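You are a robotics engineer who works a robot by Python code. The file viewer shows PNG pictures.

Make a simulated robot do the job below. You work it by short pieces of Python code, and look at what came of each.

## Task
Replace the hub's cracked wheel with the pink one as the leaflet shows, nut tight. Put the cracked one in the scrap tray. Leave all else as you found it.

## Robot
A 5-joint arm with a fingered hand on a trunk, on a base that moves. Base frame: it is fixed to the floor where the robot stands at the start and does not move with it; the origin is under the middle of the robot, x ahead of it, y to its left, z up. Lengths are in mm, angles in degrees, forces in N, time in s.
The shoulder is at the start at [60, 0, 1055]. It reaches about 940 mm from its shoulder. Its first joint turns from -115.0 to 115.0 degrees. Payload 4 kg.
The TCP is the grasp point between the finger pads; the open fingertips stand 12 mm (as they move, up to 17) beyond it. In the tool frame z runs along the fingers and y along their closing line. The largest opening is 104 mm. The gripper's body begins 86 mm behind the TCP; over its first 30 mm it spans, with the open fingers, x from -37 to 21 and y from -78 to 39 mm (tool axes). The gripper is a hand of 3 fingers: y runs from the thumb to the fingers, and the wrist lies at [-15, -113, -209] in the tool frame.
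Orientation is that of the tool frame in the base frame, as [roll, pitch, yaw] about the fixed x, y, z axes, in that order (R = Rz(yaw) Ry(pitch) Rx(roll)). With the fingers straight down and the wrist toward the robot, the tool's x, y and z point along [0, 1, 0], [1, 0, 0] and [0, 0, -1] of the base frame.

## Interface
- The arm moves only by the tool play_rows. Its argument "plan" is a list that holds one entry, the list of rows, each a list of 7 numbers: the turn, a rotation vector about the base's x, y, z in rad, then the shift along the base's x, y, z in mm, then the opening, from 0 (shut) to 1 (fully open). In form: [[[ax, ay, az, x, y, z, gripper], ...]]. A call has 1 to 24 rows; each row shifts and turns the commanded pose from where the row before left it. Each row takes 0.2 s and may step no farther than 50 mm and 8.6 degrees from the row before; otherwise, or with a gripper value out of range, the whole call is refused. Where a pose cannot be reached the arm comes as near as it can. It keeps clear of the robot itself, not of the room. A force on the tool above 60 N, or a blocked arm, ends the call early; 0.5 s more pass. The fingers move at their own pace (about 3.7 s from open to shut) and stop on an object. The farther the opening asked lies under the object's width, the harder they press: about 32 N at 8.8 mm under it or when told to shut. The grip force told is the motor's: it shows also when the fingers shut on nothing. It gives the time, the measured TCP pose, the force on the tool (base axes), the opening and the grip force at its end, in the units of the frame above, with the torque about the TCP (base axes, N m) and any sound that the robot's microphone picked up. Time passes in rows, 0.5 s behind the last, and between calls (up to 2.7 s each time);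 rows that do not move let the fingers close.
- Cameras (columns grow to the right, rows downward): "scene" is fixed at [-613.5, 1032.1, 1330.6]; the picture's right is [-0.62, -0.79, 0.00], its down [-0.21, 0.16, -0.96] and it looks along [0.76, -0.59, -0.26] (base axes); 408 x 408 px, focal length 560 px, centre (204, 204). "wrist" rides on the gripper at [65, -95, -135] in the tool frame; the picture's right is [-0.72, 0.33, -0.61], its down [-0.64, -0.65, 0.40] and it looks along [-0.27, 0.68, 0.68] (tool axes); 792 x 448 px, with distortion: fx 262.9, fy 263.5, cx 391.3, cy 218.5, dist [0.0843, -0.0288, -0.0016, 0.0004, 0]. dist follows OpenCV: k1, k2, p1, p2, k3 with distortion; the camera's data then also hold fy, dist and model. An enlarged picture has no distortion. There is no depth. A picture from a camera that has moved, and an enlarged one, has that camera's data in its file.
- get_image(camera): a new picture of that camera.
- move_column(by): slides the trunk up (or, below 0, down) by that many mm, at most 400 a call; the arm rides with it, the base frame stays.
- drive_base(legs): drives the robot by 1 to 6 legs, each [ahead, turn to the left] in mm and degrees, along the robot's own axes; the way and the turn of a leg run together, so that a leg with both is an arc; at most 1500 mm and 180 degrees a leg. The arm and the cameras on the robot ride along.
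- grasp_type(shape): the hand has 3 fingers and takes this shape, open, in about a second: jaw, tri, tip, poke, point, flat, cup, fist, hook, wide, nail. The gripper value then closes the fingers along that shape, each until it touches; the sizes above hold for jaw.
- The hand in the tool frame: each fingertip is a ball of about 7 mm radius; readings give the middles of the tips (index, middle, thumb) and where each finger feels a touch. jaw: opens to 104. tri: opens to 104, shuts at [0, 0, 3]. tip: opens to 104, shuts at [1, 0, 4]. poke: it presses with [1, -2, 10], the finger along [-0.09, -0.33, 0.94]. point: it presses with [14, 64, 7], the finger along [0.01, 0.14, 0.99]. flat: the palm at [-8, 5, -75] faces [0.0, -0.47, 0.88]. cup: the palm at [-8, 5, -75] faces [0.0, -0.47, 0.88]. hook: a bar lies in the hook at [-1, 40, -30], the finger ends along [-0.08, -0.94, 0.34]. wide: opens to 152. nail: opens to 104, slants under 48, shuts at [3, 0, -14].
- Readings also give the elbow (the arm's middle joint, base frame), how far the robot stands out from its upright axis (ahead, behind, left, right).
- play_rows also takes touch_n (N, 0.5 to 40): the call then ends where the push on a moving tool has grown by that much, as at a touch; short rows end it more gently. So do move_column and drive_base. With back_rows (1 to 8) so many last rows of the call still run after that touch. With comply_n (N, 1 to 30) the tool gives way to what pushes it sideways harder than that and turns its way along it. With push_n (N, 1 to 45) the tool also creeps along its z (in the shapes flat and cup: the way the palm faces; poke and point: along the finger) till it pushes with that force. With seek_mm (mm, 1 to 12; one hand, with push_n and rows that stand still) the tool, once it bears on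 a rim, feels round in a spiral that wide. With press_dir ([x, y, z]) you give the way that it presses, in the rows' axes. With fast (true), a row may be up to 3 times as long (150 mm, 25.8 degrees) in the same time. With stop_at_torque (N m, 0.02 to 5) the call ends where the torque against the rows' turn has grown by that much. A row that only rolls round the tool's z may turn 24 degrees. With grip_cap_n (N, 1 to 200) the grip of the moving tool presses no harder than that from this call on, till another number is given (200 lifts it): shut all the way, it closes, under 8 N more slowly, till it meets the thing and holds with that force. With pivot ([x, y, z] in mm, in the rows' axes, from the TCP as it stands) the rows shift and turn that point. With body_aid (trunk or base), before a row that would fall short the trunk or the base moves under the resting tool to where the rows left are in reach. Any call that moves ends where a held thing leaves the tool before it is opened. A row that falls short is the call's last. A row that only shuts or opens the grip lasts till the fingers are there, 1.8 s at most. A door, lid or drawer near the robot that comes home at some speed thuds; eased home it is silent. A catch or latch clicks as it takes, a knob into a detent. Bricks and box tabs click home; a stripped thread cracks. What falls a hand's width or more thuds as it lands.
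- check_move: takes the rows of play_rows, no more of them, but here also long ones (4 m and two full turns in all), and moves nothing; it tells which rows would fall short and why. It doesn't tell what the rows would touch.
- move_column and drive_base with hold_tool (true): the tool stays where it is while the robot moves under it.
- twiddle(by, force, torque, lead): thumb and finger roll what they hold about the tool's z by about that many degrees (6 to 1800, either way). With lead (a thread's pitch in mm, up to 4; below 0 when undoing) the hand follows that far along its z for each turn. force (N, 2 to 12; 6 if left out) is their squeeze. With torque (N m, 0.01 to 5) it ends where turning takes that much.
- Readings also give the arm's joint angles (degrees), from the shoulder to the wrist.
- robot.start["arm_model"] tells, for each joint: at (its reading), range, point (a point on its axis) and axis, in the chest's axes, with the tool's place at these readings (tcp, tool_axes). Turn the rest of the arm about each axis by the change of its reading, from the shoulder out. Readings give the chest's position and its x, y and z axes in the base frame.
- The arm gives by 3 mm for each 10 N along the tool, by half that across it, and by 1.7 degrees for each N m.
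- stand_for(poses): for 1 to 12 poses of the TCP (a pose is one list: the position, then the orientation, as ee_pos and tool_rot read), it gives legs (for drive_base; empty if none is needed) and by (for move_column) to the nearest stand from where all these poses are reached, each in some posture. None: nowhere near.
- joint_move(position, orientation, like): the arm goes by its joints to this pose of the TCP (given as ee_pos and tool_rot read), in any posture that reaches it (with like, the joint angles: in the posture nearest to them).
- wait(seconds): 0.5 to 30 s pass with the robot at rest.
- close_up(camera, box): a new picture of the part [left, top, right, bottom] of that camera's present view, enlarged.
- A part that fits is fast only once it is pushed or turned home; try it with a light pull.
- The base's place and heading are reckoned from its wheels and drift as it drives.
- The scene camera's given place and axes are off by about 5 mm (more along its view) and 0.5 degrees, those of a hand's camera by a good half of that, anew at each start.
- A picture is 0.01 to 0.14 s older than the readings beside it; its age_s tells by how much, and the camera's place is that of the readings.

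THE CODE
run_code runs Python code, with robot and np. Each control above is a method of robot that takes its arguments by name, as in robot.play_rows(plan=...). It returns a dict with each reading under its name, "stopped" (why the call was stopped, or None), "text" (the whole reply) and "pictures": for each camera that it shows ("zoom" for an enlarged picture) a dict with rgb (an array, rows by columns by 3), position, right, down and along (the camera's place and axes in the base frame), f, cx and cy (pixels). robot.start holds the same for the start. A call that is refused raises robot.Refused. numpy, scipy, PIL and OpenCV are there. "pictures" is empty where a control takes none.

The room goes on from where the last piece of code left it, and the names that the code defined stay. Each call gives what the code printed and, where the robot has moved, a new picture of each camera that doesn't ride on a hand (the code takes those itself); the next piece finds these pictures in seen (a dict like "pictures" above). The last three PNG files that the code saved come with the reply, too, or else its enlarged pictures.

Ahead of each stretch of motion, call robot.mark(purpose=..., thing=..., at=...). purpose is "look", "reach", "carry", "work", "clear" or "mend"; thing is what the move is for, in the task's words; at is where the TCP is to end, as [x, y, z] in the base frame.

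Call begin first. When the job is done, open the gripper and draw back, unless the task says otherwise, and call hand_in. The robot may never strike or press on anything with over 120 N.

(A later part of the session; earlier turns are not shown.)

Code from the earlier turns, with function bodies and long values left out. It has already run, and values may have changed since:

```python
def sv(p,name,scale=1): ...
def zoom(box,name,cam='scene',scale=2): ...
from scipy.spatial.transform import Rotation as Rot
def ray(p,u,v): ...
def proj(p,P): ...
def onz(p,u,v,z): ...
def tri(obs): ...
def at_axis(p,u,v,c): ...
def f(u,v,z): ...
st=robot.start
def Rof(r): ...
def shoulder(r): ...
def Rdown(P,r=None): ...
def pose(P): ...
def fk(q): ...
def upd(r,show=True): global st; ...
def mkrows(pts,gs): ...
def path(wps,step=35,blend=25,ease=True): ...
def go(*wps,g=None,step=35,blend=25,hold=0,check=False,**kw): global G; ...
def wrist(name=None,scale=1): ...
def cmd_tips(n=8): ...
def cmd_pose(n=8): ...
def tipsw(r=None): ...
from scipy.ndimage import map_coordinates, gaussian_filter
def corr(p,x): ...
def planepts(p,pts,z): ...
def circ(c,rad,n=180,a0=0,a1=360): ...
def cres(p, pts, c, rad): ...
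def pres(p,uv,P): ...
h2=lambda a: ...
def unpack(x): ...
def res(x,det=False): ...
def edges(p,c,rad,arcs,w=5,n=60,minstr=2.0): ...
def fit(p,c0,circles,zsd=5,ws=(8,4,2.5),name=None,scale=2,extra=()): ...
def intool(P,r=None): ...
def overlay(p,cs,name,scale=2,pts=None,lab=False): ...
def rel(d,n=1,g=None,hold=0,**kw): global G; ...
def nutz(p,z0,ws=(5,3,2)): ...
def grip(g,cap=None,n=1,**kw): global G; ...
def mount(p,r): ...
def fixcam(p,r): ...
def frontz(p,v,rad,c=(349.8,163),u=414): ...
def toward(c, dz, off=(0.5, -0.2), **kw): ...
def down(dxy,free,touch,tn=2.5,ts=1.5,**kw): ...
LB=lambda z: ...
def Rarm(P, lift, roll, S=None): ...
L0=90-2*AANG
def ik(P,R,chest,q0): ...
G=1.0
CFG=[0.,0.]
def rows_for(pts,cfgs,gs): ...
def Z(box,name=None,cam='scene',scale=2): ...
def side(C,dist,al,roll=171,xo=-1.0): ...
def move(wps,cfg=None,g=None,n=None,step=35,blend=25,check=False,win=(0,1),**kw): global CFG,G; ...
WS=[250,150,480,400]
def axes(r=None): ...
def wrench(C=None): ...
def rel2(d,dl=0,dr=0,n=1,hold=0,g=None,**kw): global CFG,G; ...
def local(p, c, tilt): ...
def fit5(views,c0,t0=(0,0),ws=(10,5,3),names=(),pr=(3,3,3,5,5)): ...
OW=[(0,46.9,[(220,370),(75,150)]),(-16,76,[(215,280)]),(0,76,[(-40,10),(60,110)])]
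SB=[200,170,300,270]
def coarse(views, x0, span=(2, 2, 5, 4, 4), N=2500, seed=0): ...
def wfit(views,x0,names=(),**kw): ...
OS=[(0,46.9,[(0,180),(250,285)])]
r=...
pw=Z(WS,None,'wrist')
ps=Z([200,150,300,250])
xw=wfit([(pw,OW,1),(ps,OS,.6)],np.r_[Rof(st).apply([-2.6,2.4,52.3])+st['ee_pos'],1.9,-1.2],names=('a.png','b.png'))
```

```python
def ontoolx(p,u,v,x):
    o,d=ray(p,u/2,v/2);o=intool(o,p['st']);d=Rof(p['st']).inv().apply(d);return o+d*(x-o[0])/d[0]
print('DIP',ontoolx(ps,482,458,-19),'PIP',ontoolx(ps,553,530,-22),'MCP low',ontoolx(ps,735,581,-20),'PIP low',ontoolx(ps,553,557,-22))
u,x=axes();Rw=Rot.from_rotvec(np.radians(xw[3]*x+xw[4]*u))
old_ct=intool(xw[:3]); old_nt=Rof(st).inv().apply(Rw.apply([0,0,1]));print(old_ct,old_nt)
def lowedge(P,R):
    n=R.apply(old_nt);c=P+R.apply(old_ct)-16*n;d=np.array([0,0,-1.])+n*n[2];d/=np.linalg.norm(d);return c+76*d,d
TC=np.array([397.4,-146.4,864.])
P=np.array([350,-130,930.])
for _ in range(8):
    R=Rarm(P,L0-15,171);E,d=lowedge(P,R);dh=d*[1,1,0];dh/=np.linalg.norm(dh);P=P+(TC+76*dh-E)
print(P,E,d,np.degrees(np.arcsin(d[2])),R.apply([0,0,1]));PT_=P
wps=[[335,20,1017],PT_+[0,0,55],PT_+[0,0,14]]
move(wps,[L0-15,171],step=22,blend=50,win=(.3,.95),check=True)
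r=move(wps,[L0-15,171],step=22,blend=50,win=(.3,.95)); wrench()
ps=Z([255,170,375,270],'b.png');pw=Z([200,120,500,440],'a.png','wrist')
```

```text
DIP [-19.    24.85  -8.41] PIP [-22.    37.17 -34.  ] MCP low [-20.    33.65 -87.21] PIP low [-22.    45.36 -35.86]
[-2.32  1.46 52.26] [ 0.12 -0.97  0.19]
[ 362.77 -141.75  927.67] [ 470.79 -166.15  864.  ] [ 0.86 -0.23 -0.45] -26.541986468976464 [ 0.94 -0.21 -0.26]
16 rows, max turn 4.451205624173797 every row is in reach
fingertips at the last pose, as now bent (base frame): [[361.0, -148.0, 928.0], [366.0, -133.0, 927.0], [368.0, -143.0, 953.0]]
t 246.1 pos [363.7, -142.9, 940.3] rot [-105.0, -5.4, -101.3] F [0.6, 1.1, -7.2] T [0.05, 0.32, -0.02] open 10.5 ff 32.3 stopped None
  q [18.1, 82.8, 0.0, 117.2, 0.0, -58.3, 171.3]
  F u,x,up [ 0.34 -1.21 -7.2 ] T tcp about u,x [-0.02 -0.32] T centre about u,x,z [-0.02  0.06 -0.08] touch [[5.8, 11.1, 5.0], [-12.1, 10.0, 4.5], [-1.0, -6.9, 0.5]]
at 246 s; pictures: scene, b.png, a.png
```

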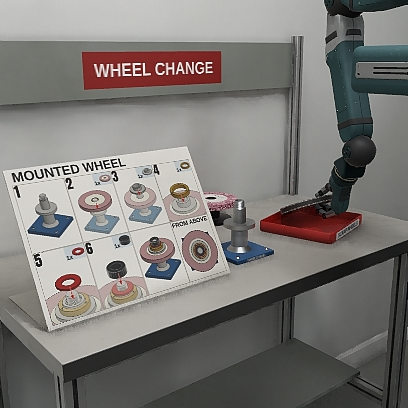

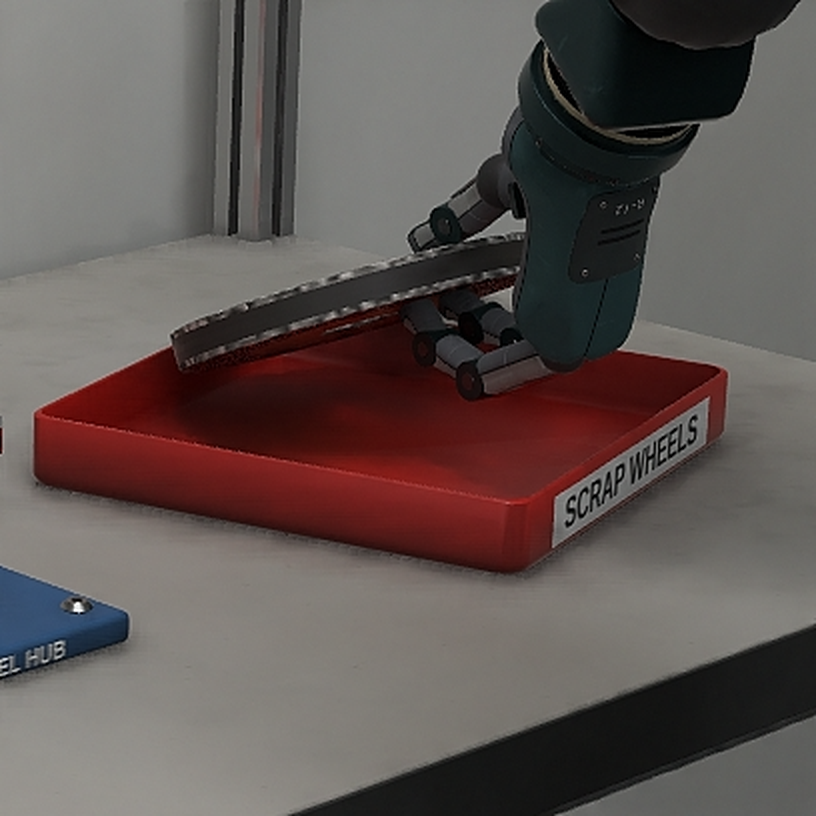

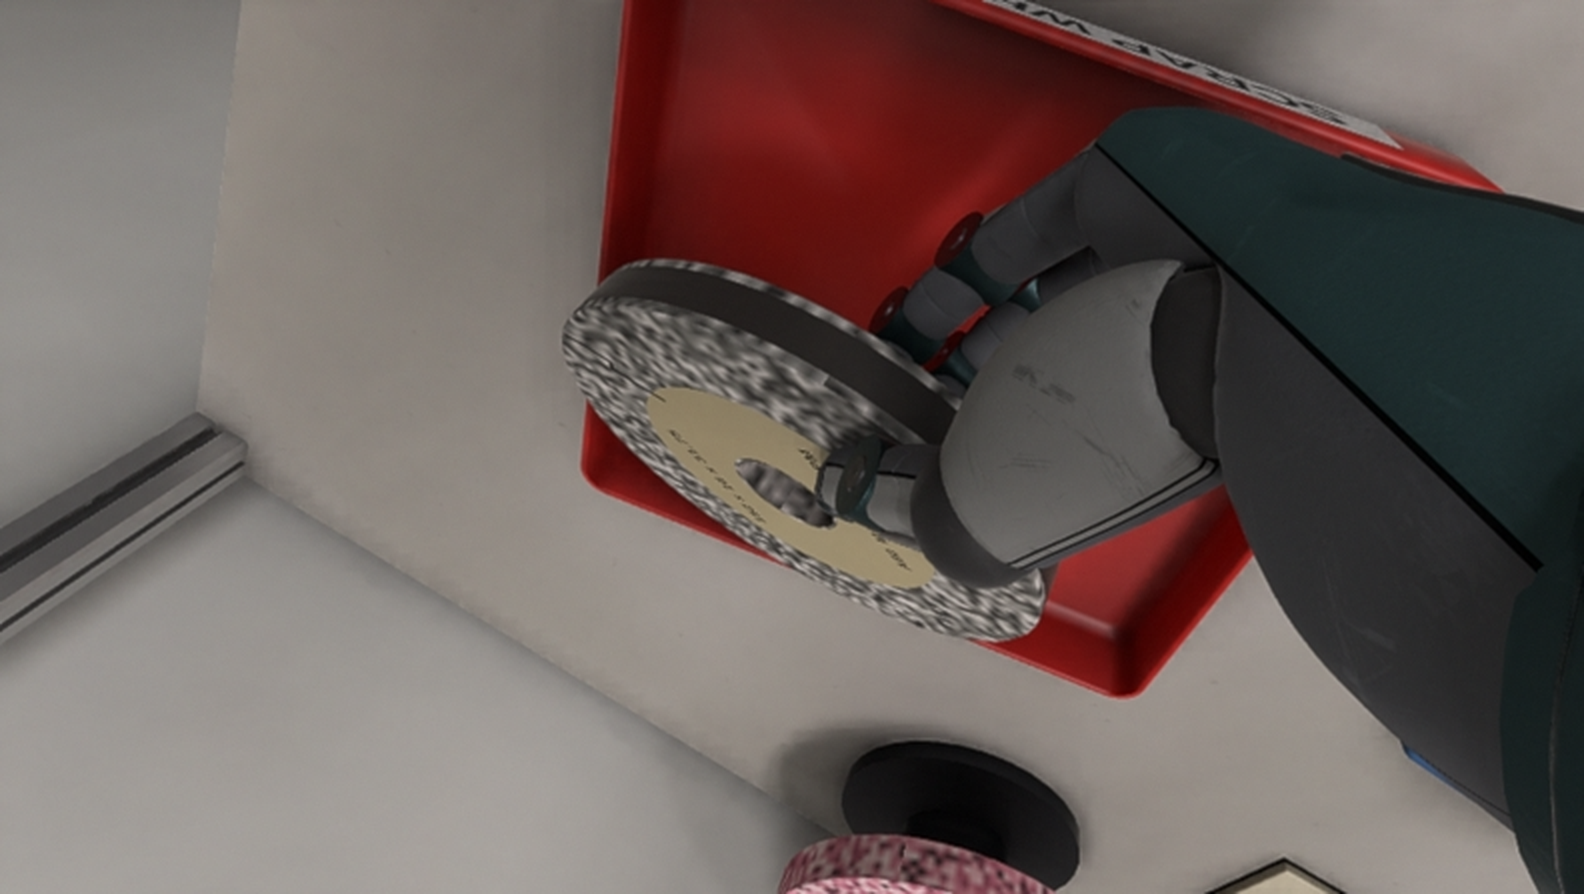

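```python
A=onz(pw,578/2,484/2,888.5);B=onz(pw,1132/2,703/2,888.5);C_=onz(pw,622/2,2,888.5);print(A,B,C_,onz(pw,1000/2,18/2,888.5))
OW2=[(0,46.9,[(185,400)]),(-16,76,[(180,240)]),(0,76,[(-80,60)])]
xw=wfit([(pw,OW2,.8)],np.r_[Rof(st).apply(old_ct)+st['ee_pos'],-26.5,0])
u,x=axes();Rw=Rot.from_rotvec(np.radians(xw[3]*x+xw[4]*u));rim=Rw.apply(circ([0,0,0],76))+xw[:3]
for a,b in ((A,B),(C_,A)):
    t=(b-a)/np.linalg.norm(b-a);n=np.array([-t[1],t[0],0]);print('clear',((rim-a)@n).min())
print('low',(Rw.apply(circ([0,0,-16],76))+xw[:3])[:,2].min())
r=rel2([0,0,-20],n=8,touch_n=2.5); wrench()
pw=Z([200,120,500,440],None,'wrist');xw=wfit([(pw,OW2,.8)],np.r_[Rof(st).apply(old_ct)+st['ee_pos'],-24,0],names=('a.png',))
u,x=axes();Rw=Rot.from_rotvec(np.radians(xw[3]*x+xw[4]*u));lo=Rw.apply(circ([0,0,-16],76))+xw[:3];E=lo[lo[:,2].argmin()];print('E',E,tipsw())
```

```text
[ 511.49 -204.18  888.5 ] [447.12   7.02 888.5 ] [ 335.45 -254.92  888.5 ] [ 282.59 -173.62  888.5 ]
wheel top centre [ 415.   -146.91  923.11] pitch up, roll [-24.92  -3.96] tool [-7.71  2.75 53.63] med 0.13
clear 5.918986735800213
clear 6.558543213664803
low 876.2442778767689
t 248.0 pos [362.7, -142.9, 921.7] rot [-105.2, -5.6, -100.9] F [-0.5, 0.6, -4.0] T [0.04, 0.07, -0.05] open 10.4 ff 31.9 stopped None
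  F u,x,up [-0.62 -0.48 -4.  ] T tcp about u,x [ 0.02 -0.08] T centre about u,x,z [ 0.02  0.14 -0.08] touch [[7.9, 9.4, 4.4], [-9.3, 10.2, 5.0], [1.6, -7.1, 1.8]]
wheel top centre [ 414.33 -152.5   907.91] pitch up, roll [-21.4   -3.47] tool [-1.68 -0.56 54.27] med 0.18
E [ 478.88 -157.2   864.97] [[ 361.49 -152.16  908.61]
 [ 365.28 -133.48  906.28]
 [ 367.79 -143.29  932.75]]
at 248 s; pictures: scene, a.png
```

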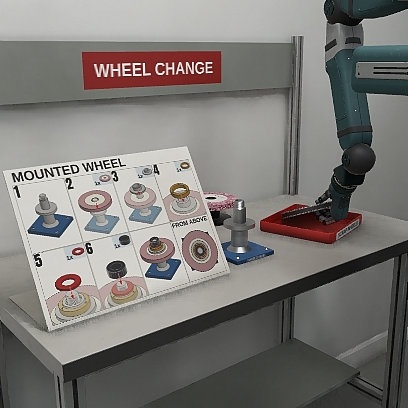

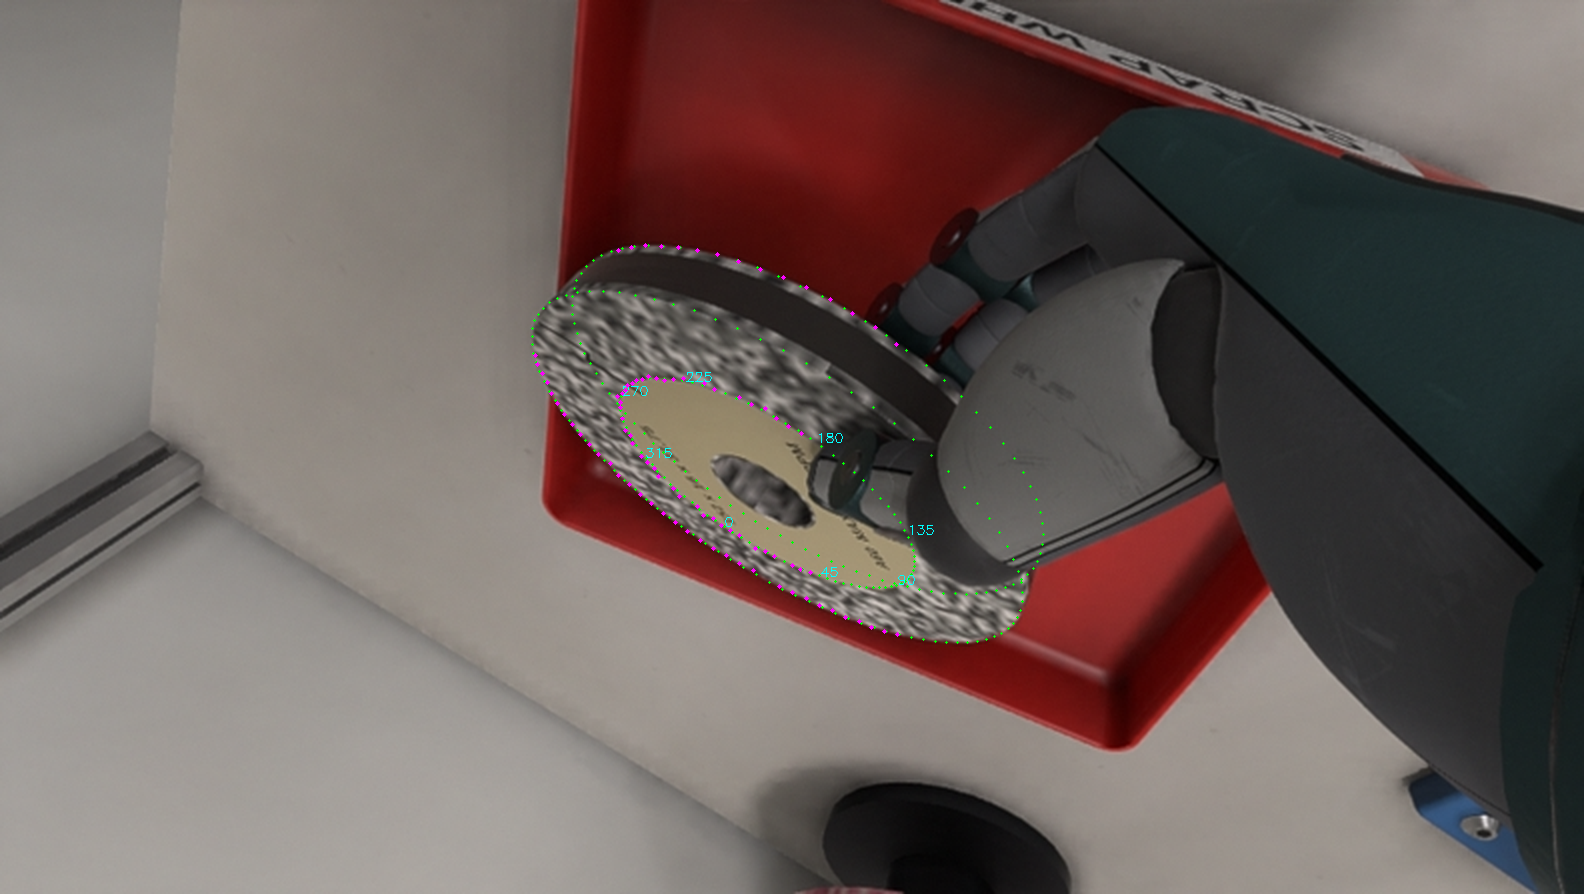

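```python
def fingerpath(keys,n,check=False,**kw):
    # keys: (finger point xyz, alpha, opening), run through evenly
    global CFG,G
    K=np.array([np.r_[k[0],k[1],k[2]] for k in keys]);pts=[];cf=[];gs=[]
    for t in np.linspace(0,len(K)-1,n+1)[1:]:
        k=np.array([np.interp(t,range(len(K)),K[:,j]) for j in range(5)]);P=k[:3].copy()
        for _ in range(5): P=k[:3]-Rarm(P,L0+k[3],171).apply([-2.5,k[4]/2+7.5,3.7])
        pts.append(P);cf.append([L0+k[3],171]);gs.append(k[4]/104)
    rows=rows_for(pts,cf,gs)
    if check: print(np.array(rows),robot.check_move(plan=[rows])['text']);return
    CFG=cf[-1];G=gs[-1]
    return upd(robot.play_rows(plan=[rows],**kw))
u,x=axes();B0=tipsw()[:2].mean(0);print(B0,u)
B1=B0-15*u;B1[2]=876.5
keys=[(B0,-15,16),((B0+B1)/2-2*u,-31,24),(B1,-47,35)]
fingerpath(keys,10,check=True)
r=fingerpath(keys,10); wrench(); print(tipsw())
ps=Z([270,180,370,260],'b.png');pw=Z([200,120,500,440],'a.png','wrist')
```

```text
[ 363.39 -142.82  907.44] [ 0.98 -0.22  0.  ]
[[ 0.02  0.06 -0.    0.29 -0.81 -0.56  0.17]
 [ 0.02  0.05 -0.   -0.67  0.12 -2.48  0.18]
 [ 0.02  0.05 -0.   -0.6   0.1  -2.57  0.2 ]
 [ 0.02  0.05 -0.   -0.53  0.08 -2.66  0.22]
 [ 0.02  0.05 -0.   -0.47  0.06 -2.76  0.23]
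 [ 0.02  0.05  0.    0.53 -0.14 -2.61  0.25]
 [ 0.02  0.05  0.    0.6  -0.17 -2.74  0.27]
 [ 0.02  0.05  0.    0.66 -0.19 -2.87  0.29]
 [ 0.02  0.05  0.    0.71 -0.2  -3.01  0.32]
 [ 0.02  0.05  0.    0.75 -0.22 -3.16  0.34]] every row is in reach
fingertips at the last pose, as now bent (base frame): [[356.0, -151.0, 883.0], [359.0, -132.0, 883.0], [374.0, -147.0, 902.0]]
t 250.5 pos [362.7, -143.8, 894.3] rot [-136.9, -1.0, -98.9] F [-2.0, 0.6, -2.1] T [-0.01, -0.05, -0.01] open 37.8 ff 0.0 stopped None
  F u,x,up [-2.07 -0.24 -2.1 ] T tcp about u,x [-0.    0.05] T centre about u,x,z [-0.    0.16 -0.02] touch [[7.8, 32.2, -16.9], None, None]
[[ 343.33 -146.94  871.6 ]
 [ 349.12 -130.69  874.17]
 [ 383.12 -146.94  909.25]]
at 250 s; pictures: scene, b.png, a.png
```

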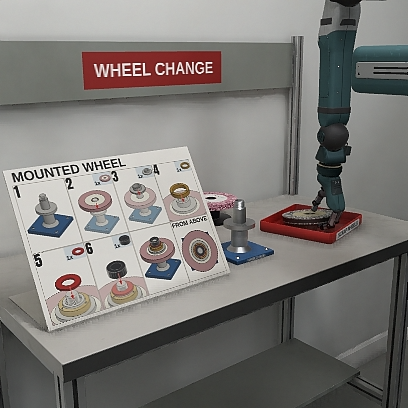

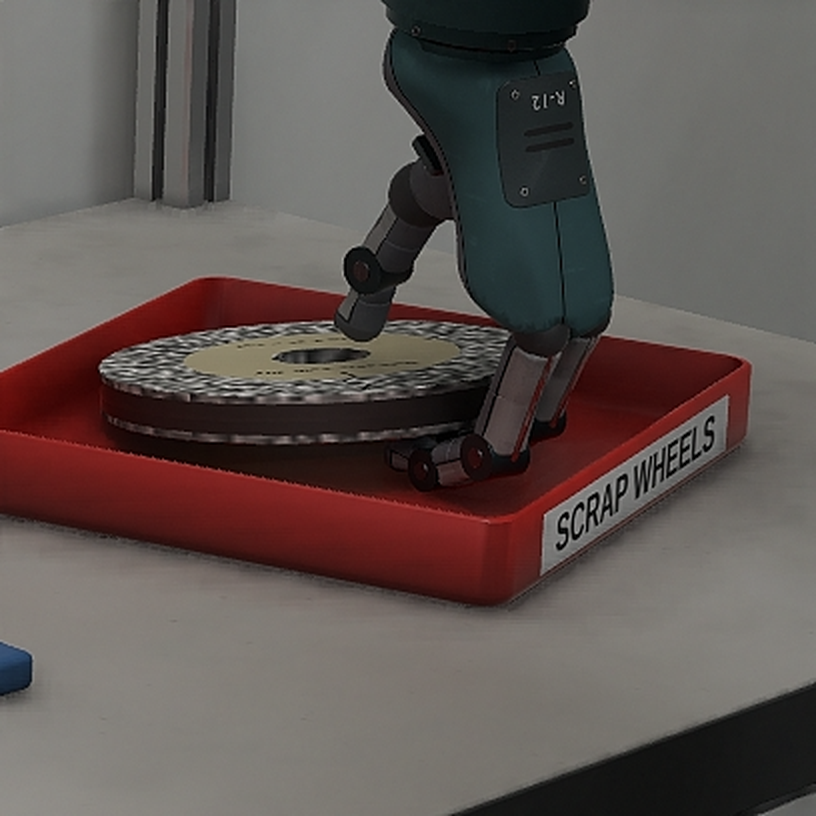

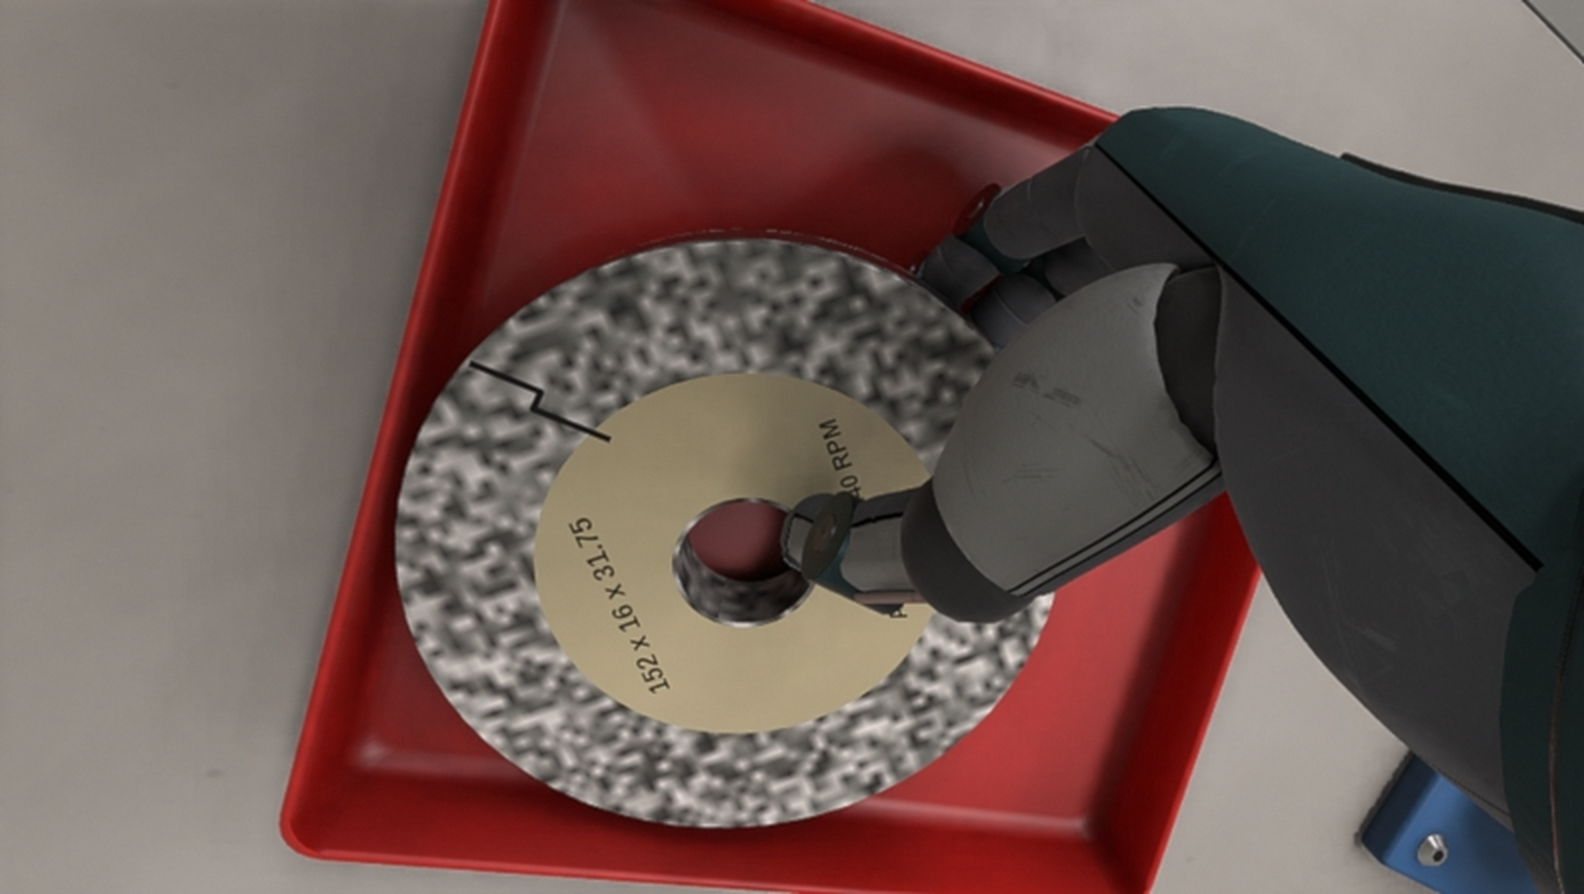

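```python
robot.mark(purpose='clear',thing='cracked wheel',at=[350,-140,900])
u,x=axes();B1b=B1+[0,0,0.5];B2=B1b-42*u;B2[2]=876.5
keys=[(B1b,-47,35),(B1b-19*u,-57,58),(B2,-62,74)]
r=fingerpath(keys,10); wrench(); print(tipsw(),r.get('sound'))
ps=Z([255,170,375,270],'b.png');pw=Z([200,120,500,440],'a.png','wrist')
```

```text
t 253.0 pos [344.3, -141.9, 901.7] rot [-152.0, 1.5, -99.9] F [-0.3, -0.3, 0.0] T [0.02, -0.05, -0.02] open 74.2 ff 0.1 stopped None
  F u,x,up [-0.26  0.33  0.  ] T tcp about u,x [0.03 0.05] T centre about u,x,z [ 0.03  0.05 -0.  ] touch None
[[ 306.72 -140.8   877.8 ]
 [ 309.81 -123.46  877.51]
 [ 384.68 -149.12  919.55]] None
at 253 s; pictures: scene, b.png, a.png
```

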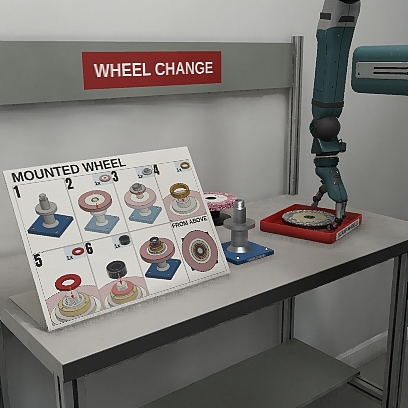

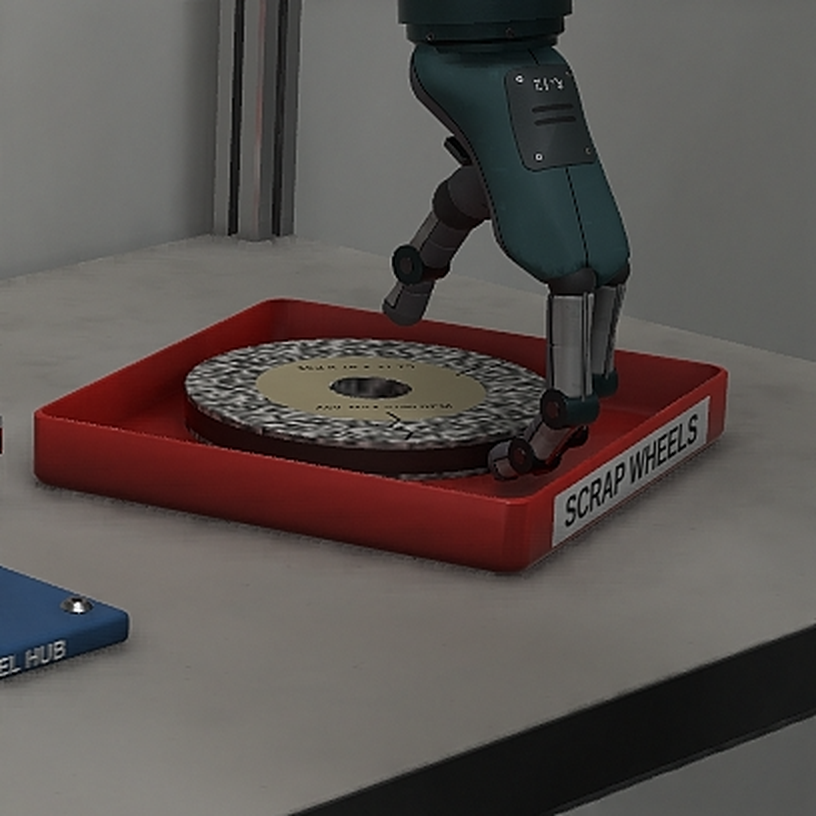

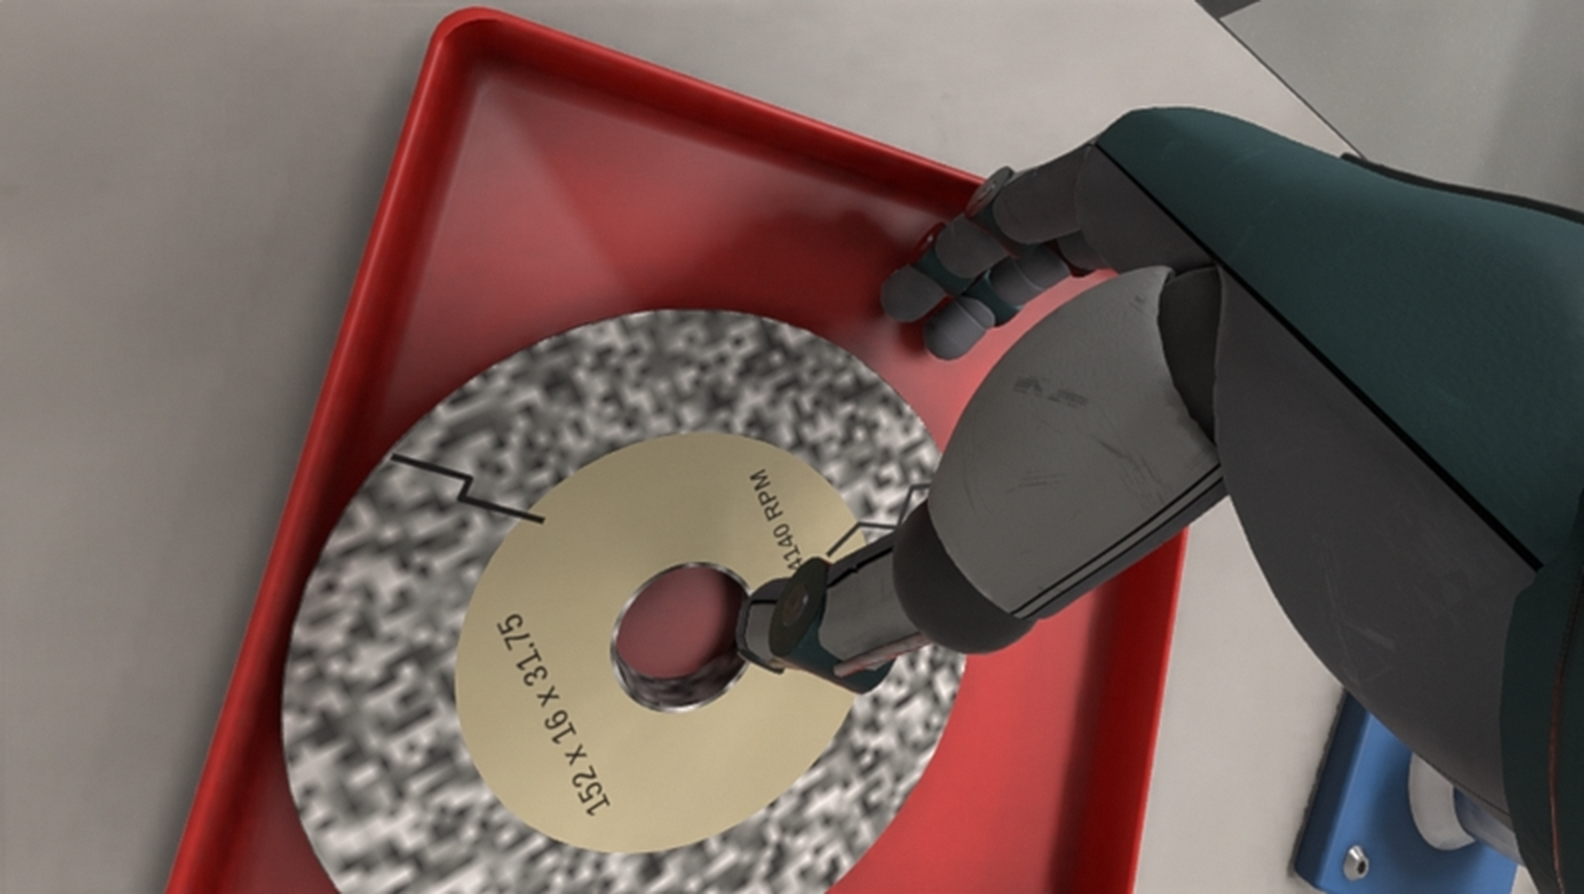

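```python
PC=np.array([611,38.6,919.5])
robot.mark(purpose='reach',thing='pink wheel',at=[float(v) for v in side(PC,53,0)])
pre=side(PC,103,-16)+[0,0,4];print(pre)
wps=[[343,-140,965],[470,0,975],pre]
move(wps,[L0-16,171],g=0.29,step=26,blend=40,win=(.15,.9),check=True)
r=move(wps,[L0-16,171],g=0.29,step=26,blend=40,win=(.15,.9));wrench()
pw=Z([230,130,480,380],None,'wrist');ps=Z([185,165,275,255],'c.png')
PW=[(0,47,[(0,100),(170,360)]),(-16,76,[(190,250)]),(0,76,[(-60,50)])]
PS=[(0,47,[(130,200),(260,330)])]
xp=wfit([(pw,PW,1)],np.r_[PC+[0,0,8],0,0],names=('a.png',),span=(3,3,3,.5,.5))
overlay(ps,[(xp[:3],47),(xp[:3],76)],'b.png');print(tipsw())
```

```text
[509.4   21.64 923.5 ]
13 rows, max turn 5.886609725785405 every row is in reach
fingertips at the last pose, as now bent (base frame): [[504.0, 10.0, 881.0], [501.0, 27.0, 879.0], [525.0, 28.0, 965.0]]
t 256.2 pos [510.3, 21.3, 923.9] rot [-106.4, -5.2, -79.9] F [-0.6, -0.5, -1.0] T [0.0, 0.01, 0.0] open 30.9 ff 0.1 stopped None
  q [-3.3, 83.6, 0.0, 95.9, 0.0, -36.5, 171.4]
  F u,x,up [-0.67  0.4  -1.  ] T tcp about u,x [ 0.   -0.01] T centre about u,x,z [0.   0.04 0.02] touch None
wheel top centre [611.14  36.96 927.  ] pitch up, roll [0.19 0.4 ] tool [  2.53 -31.57  97.05] med 0.13
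[[509.82  12.87 901.99]
 [505.81  29.95 900.36]
 [519.63  24.78 944.71]]
at 256 s; pictures: scene, c.png, a.png, b.png
```

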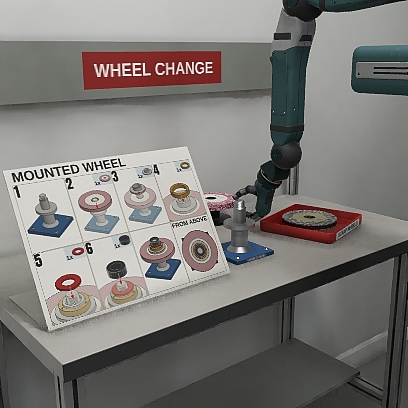

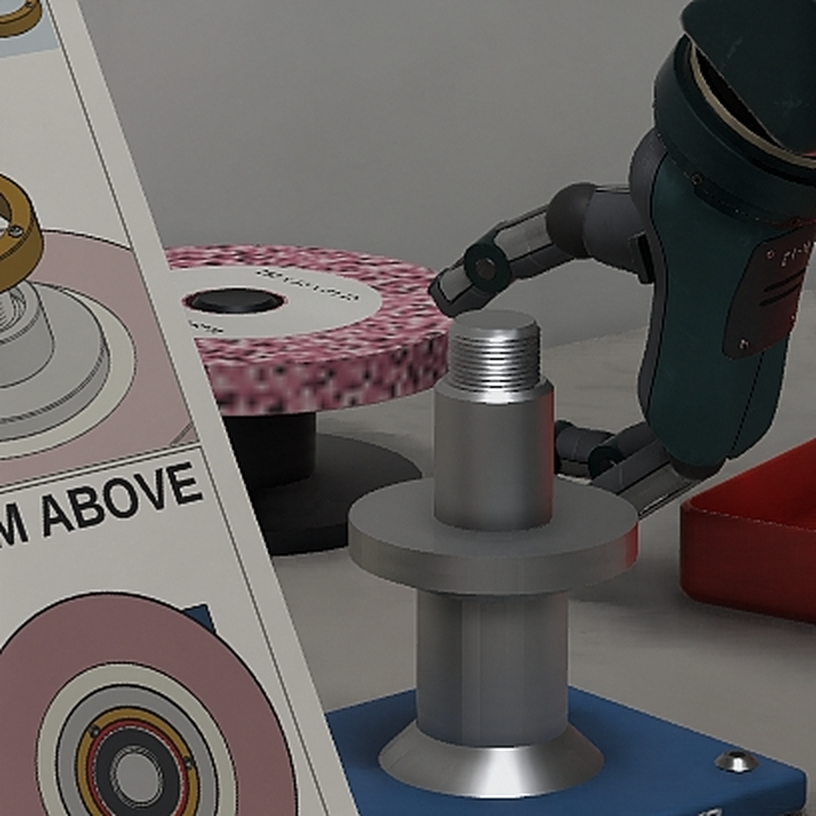

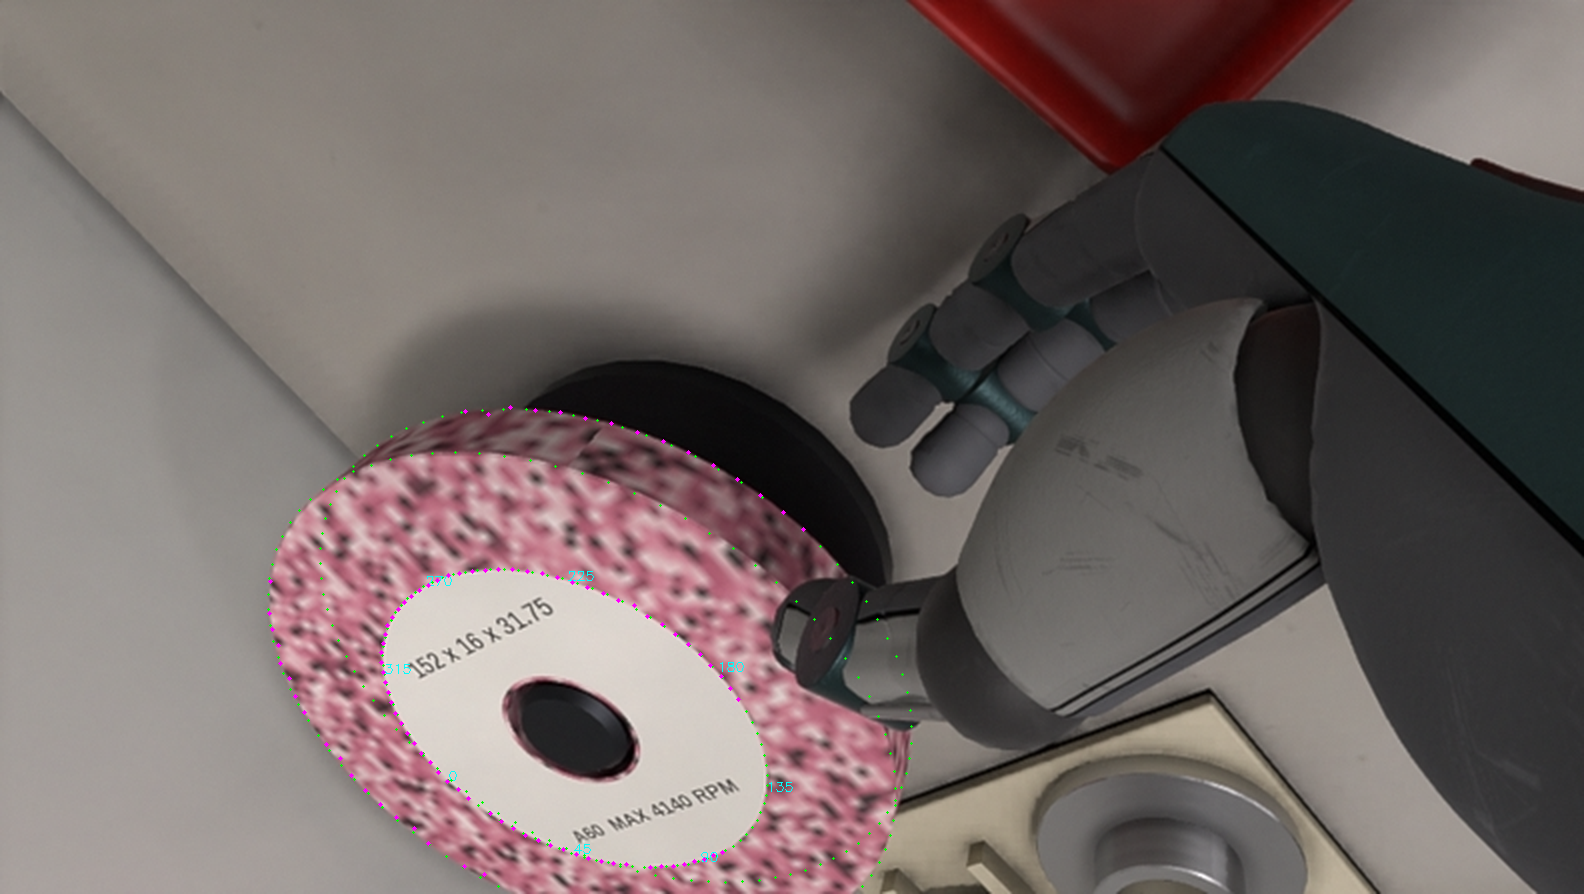

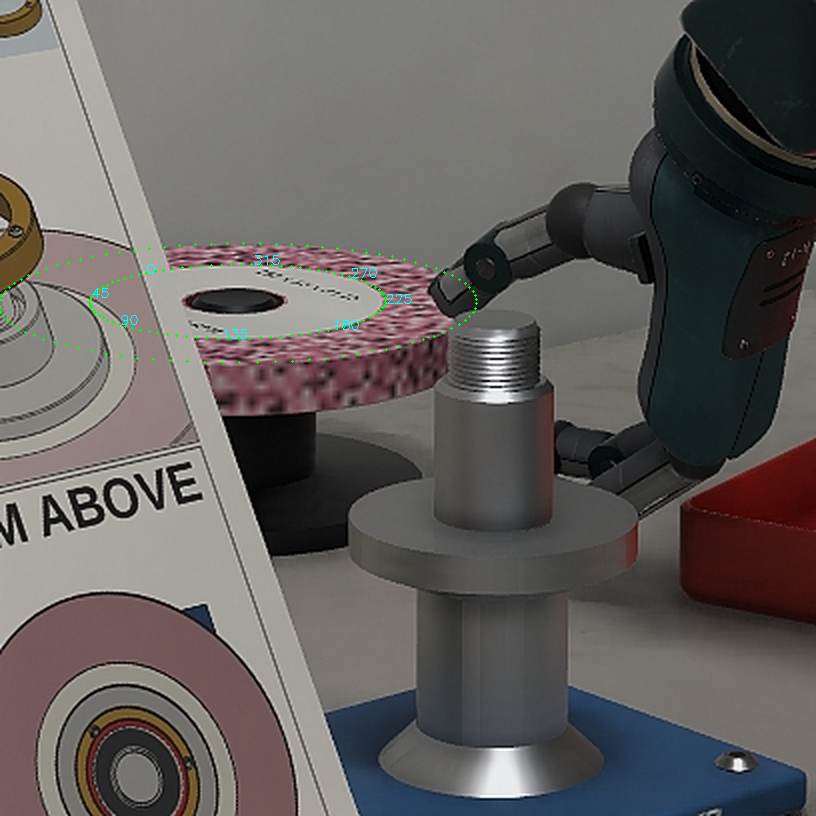

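```python
PC=np.array([611.1,37.0,919.0])
r=move([side(PC,88,-12,xo=.5)+[0,0,2],side(PC,53.5,0.5,xo=.5)+[0,0,.8]],[L0+0.5,171],g=0.26,step=4.5,blend=8,touch_n=4); wrench()
assert not r['stopped']
robot.mark(purpose='carry',thing='pink wheel',at=[304.5,135.5,949])
r=grip(0,200,3); wrench(); pink_grip=st
pw=Z(WS,None,'wrist');ps=Z([185,165,275,255],'c.png')
PW=[(0,47,[(0,130),(200,360)]),(-16,76,[(200,250)]),(0,76,[(-60,80)])]
xp=wfit([(pw,PW,1)],np.r_[PC+[0,0,8],0,0],names=('a.png',),span=(3,3,3,1,1))
```

```text
t 259.0 pos [557.4, 29.8, 919.1] rot [-89.8, -7.2, -80.8] F [-0.6, -0.4, -0.6] T [-0.01, -0.03, 0.0] open 28.2 ff 0.1 stopped None
  q [-3.8, 94.1, 0.0, 83.1, 0.0, -50.7, 171.0]
  F u,x,up [-0.66  0.3  -0.6 ] T tcp about u,x [-0.01  0.03] T centre about u,x,z [-0.01  0.06  0.02] touch None
t 261.2 pos [557.5, 30.1, 918.8] rot [-90.0, -7.0, -80.6] F [-0.1, 1.2, -0.1] T [0.1, 0.05, 0.05] open 10.8 ff 32.2 stopped None
  tips [[9.1, 13.9, 4.0], [-11.1, 12.7, 2.8], [2.1, -12.2, 2.0]] touch [[9.6, 9.5, 4.1], [-10.8, 7.0, 3.4], [2.3, -8.0, 1.8]] mean [0.13, 0.53, 0.07]
  F u,x,up [ 0.21 -0.5   0.07] T tcp about u,x [ 0.11 -0.03] T centre about u,x,z [ 0.11 -0.04  0.02] touch [[9.6, 9.5, 4.1], [-10.8, 7.0, 3.4], [2.3, -8.0, 1.8]]
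wheel top centre [610.71  37.18 926.67] pitch up, roll [0.4  0.39] tool [ 2.66 -7.61 53.65] med 0.11
at 261 s; pictures: scene, c.png, a.png
```

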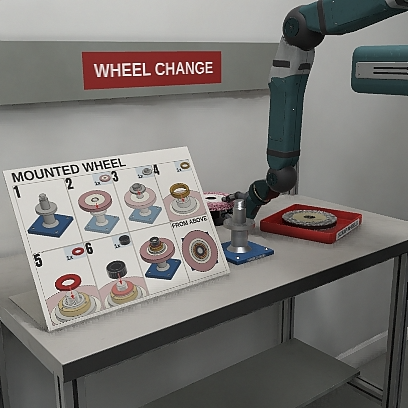

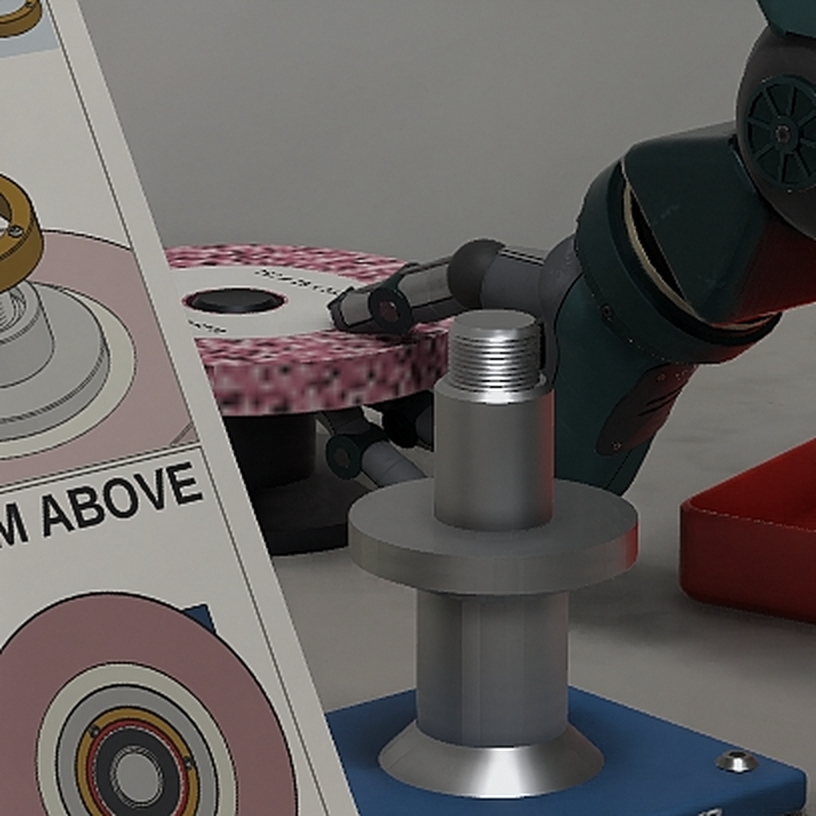

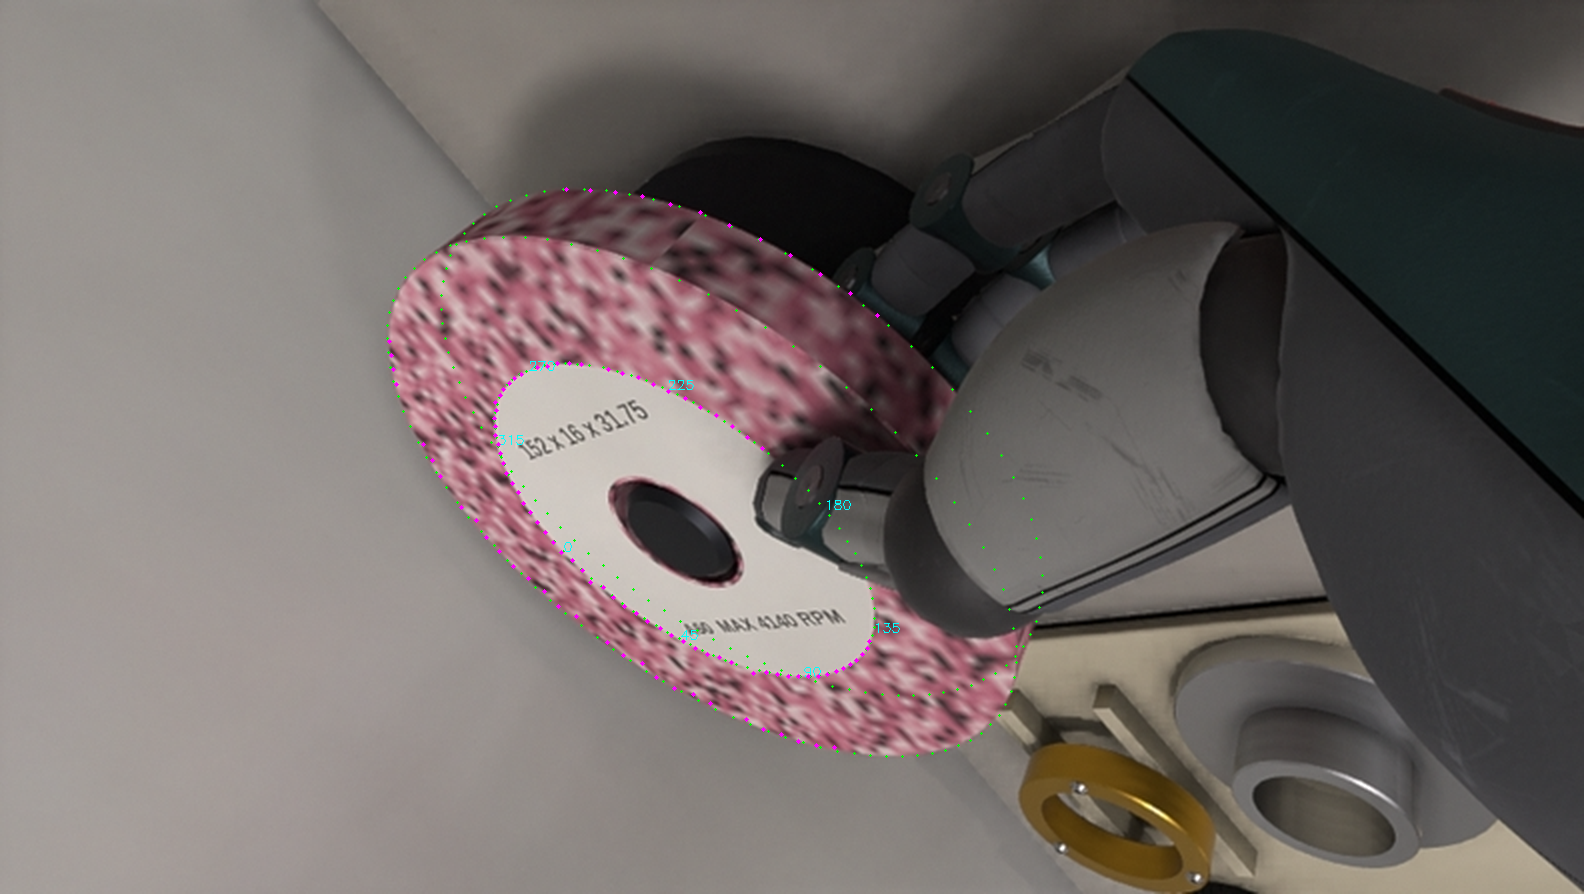

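```python
r=rel2([0,0,3],dl=7.5,n=4,hold=2); wrench()
pw=Z(WS,None,'wrist');ps=Z([185,165,275,255],'c.png')
xp=wfit([(pw,PW,1)],np.r_[PC+[0,0,11],0,0],names=('a.png',),span=(3,3,4,4,4));print(st['fingertips'])
```

```text
t 263.4 pos [557.4, 29.7, 921.3] rot [-82.8, -8.2, -81.6] F [-0.2, -0.3, -4.2] T [-0.02, 0.25, -0.02] open 10.7 ff 32.2 stopped None
  F u,x,up [-0.15 -0.02 -2.24] T tcp about u,x [ 0.02 -0.25] T centre about u,x,z [ 0.02 -0.13 -0.02] touch [[7.9, 9.2, 3.2], [-10.9, 7.8, 2.5], [0.2, -8.4, 2.8]]
wheel top centre [610.38  38.53 928.37] pitch up, roll [-1.5  -3.92] tool [ 0.02 -0.35 54.18] med 0.17
[[6.8, 12.9, 3.0], [-11.1, 12.7, 2.8], [-0.1, -13.9, 2.6]]
at 263 s; pictures: scene, c.png, a.png
```

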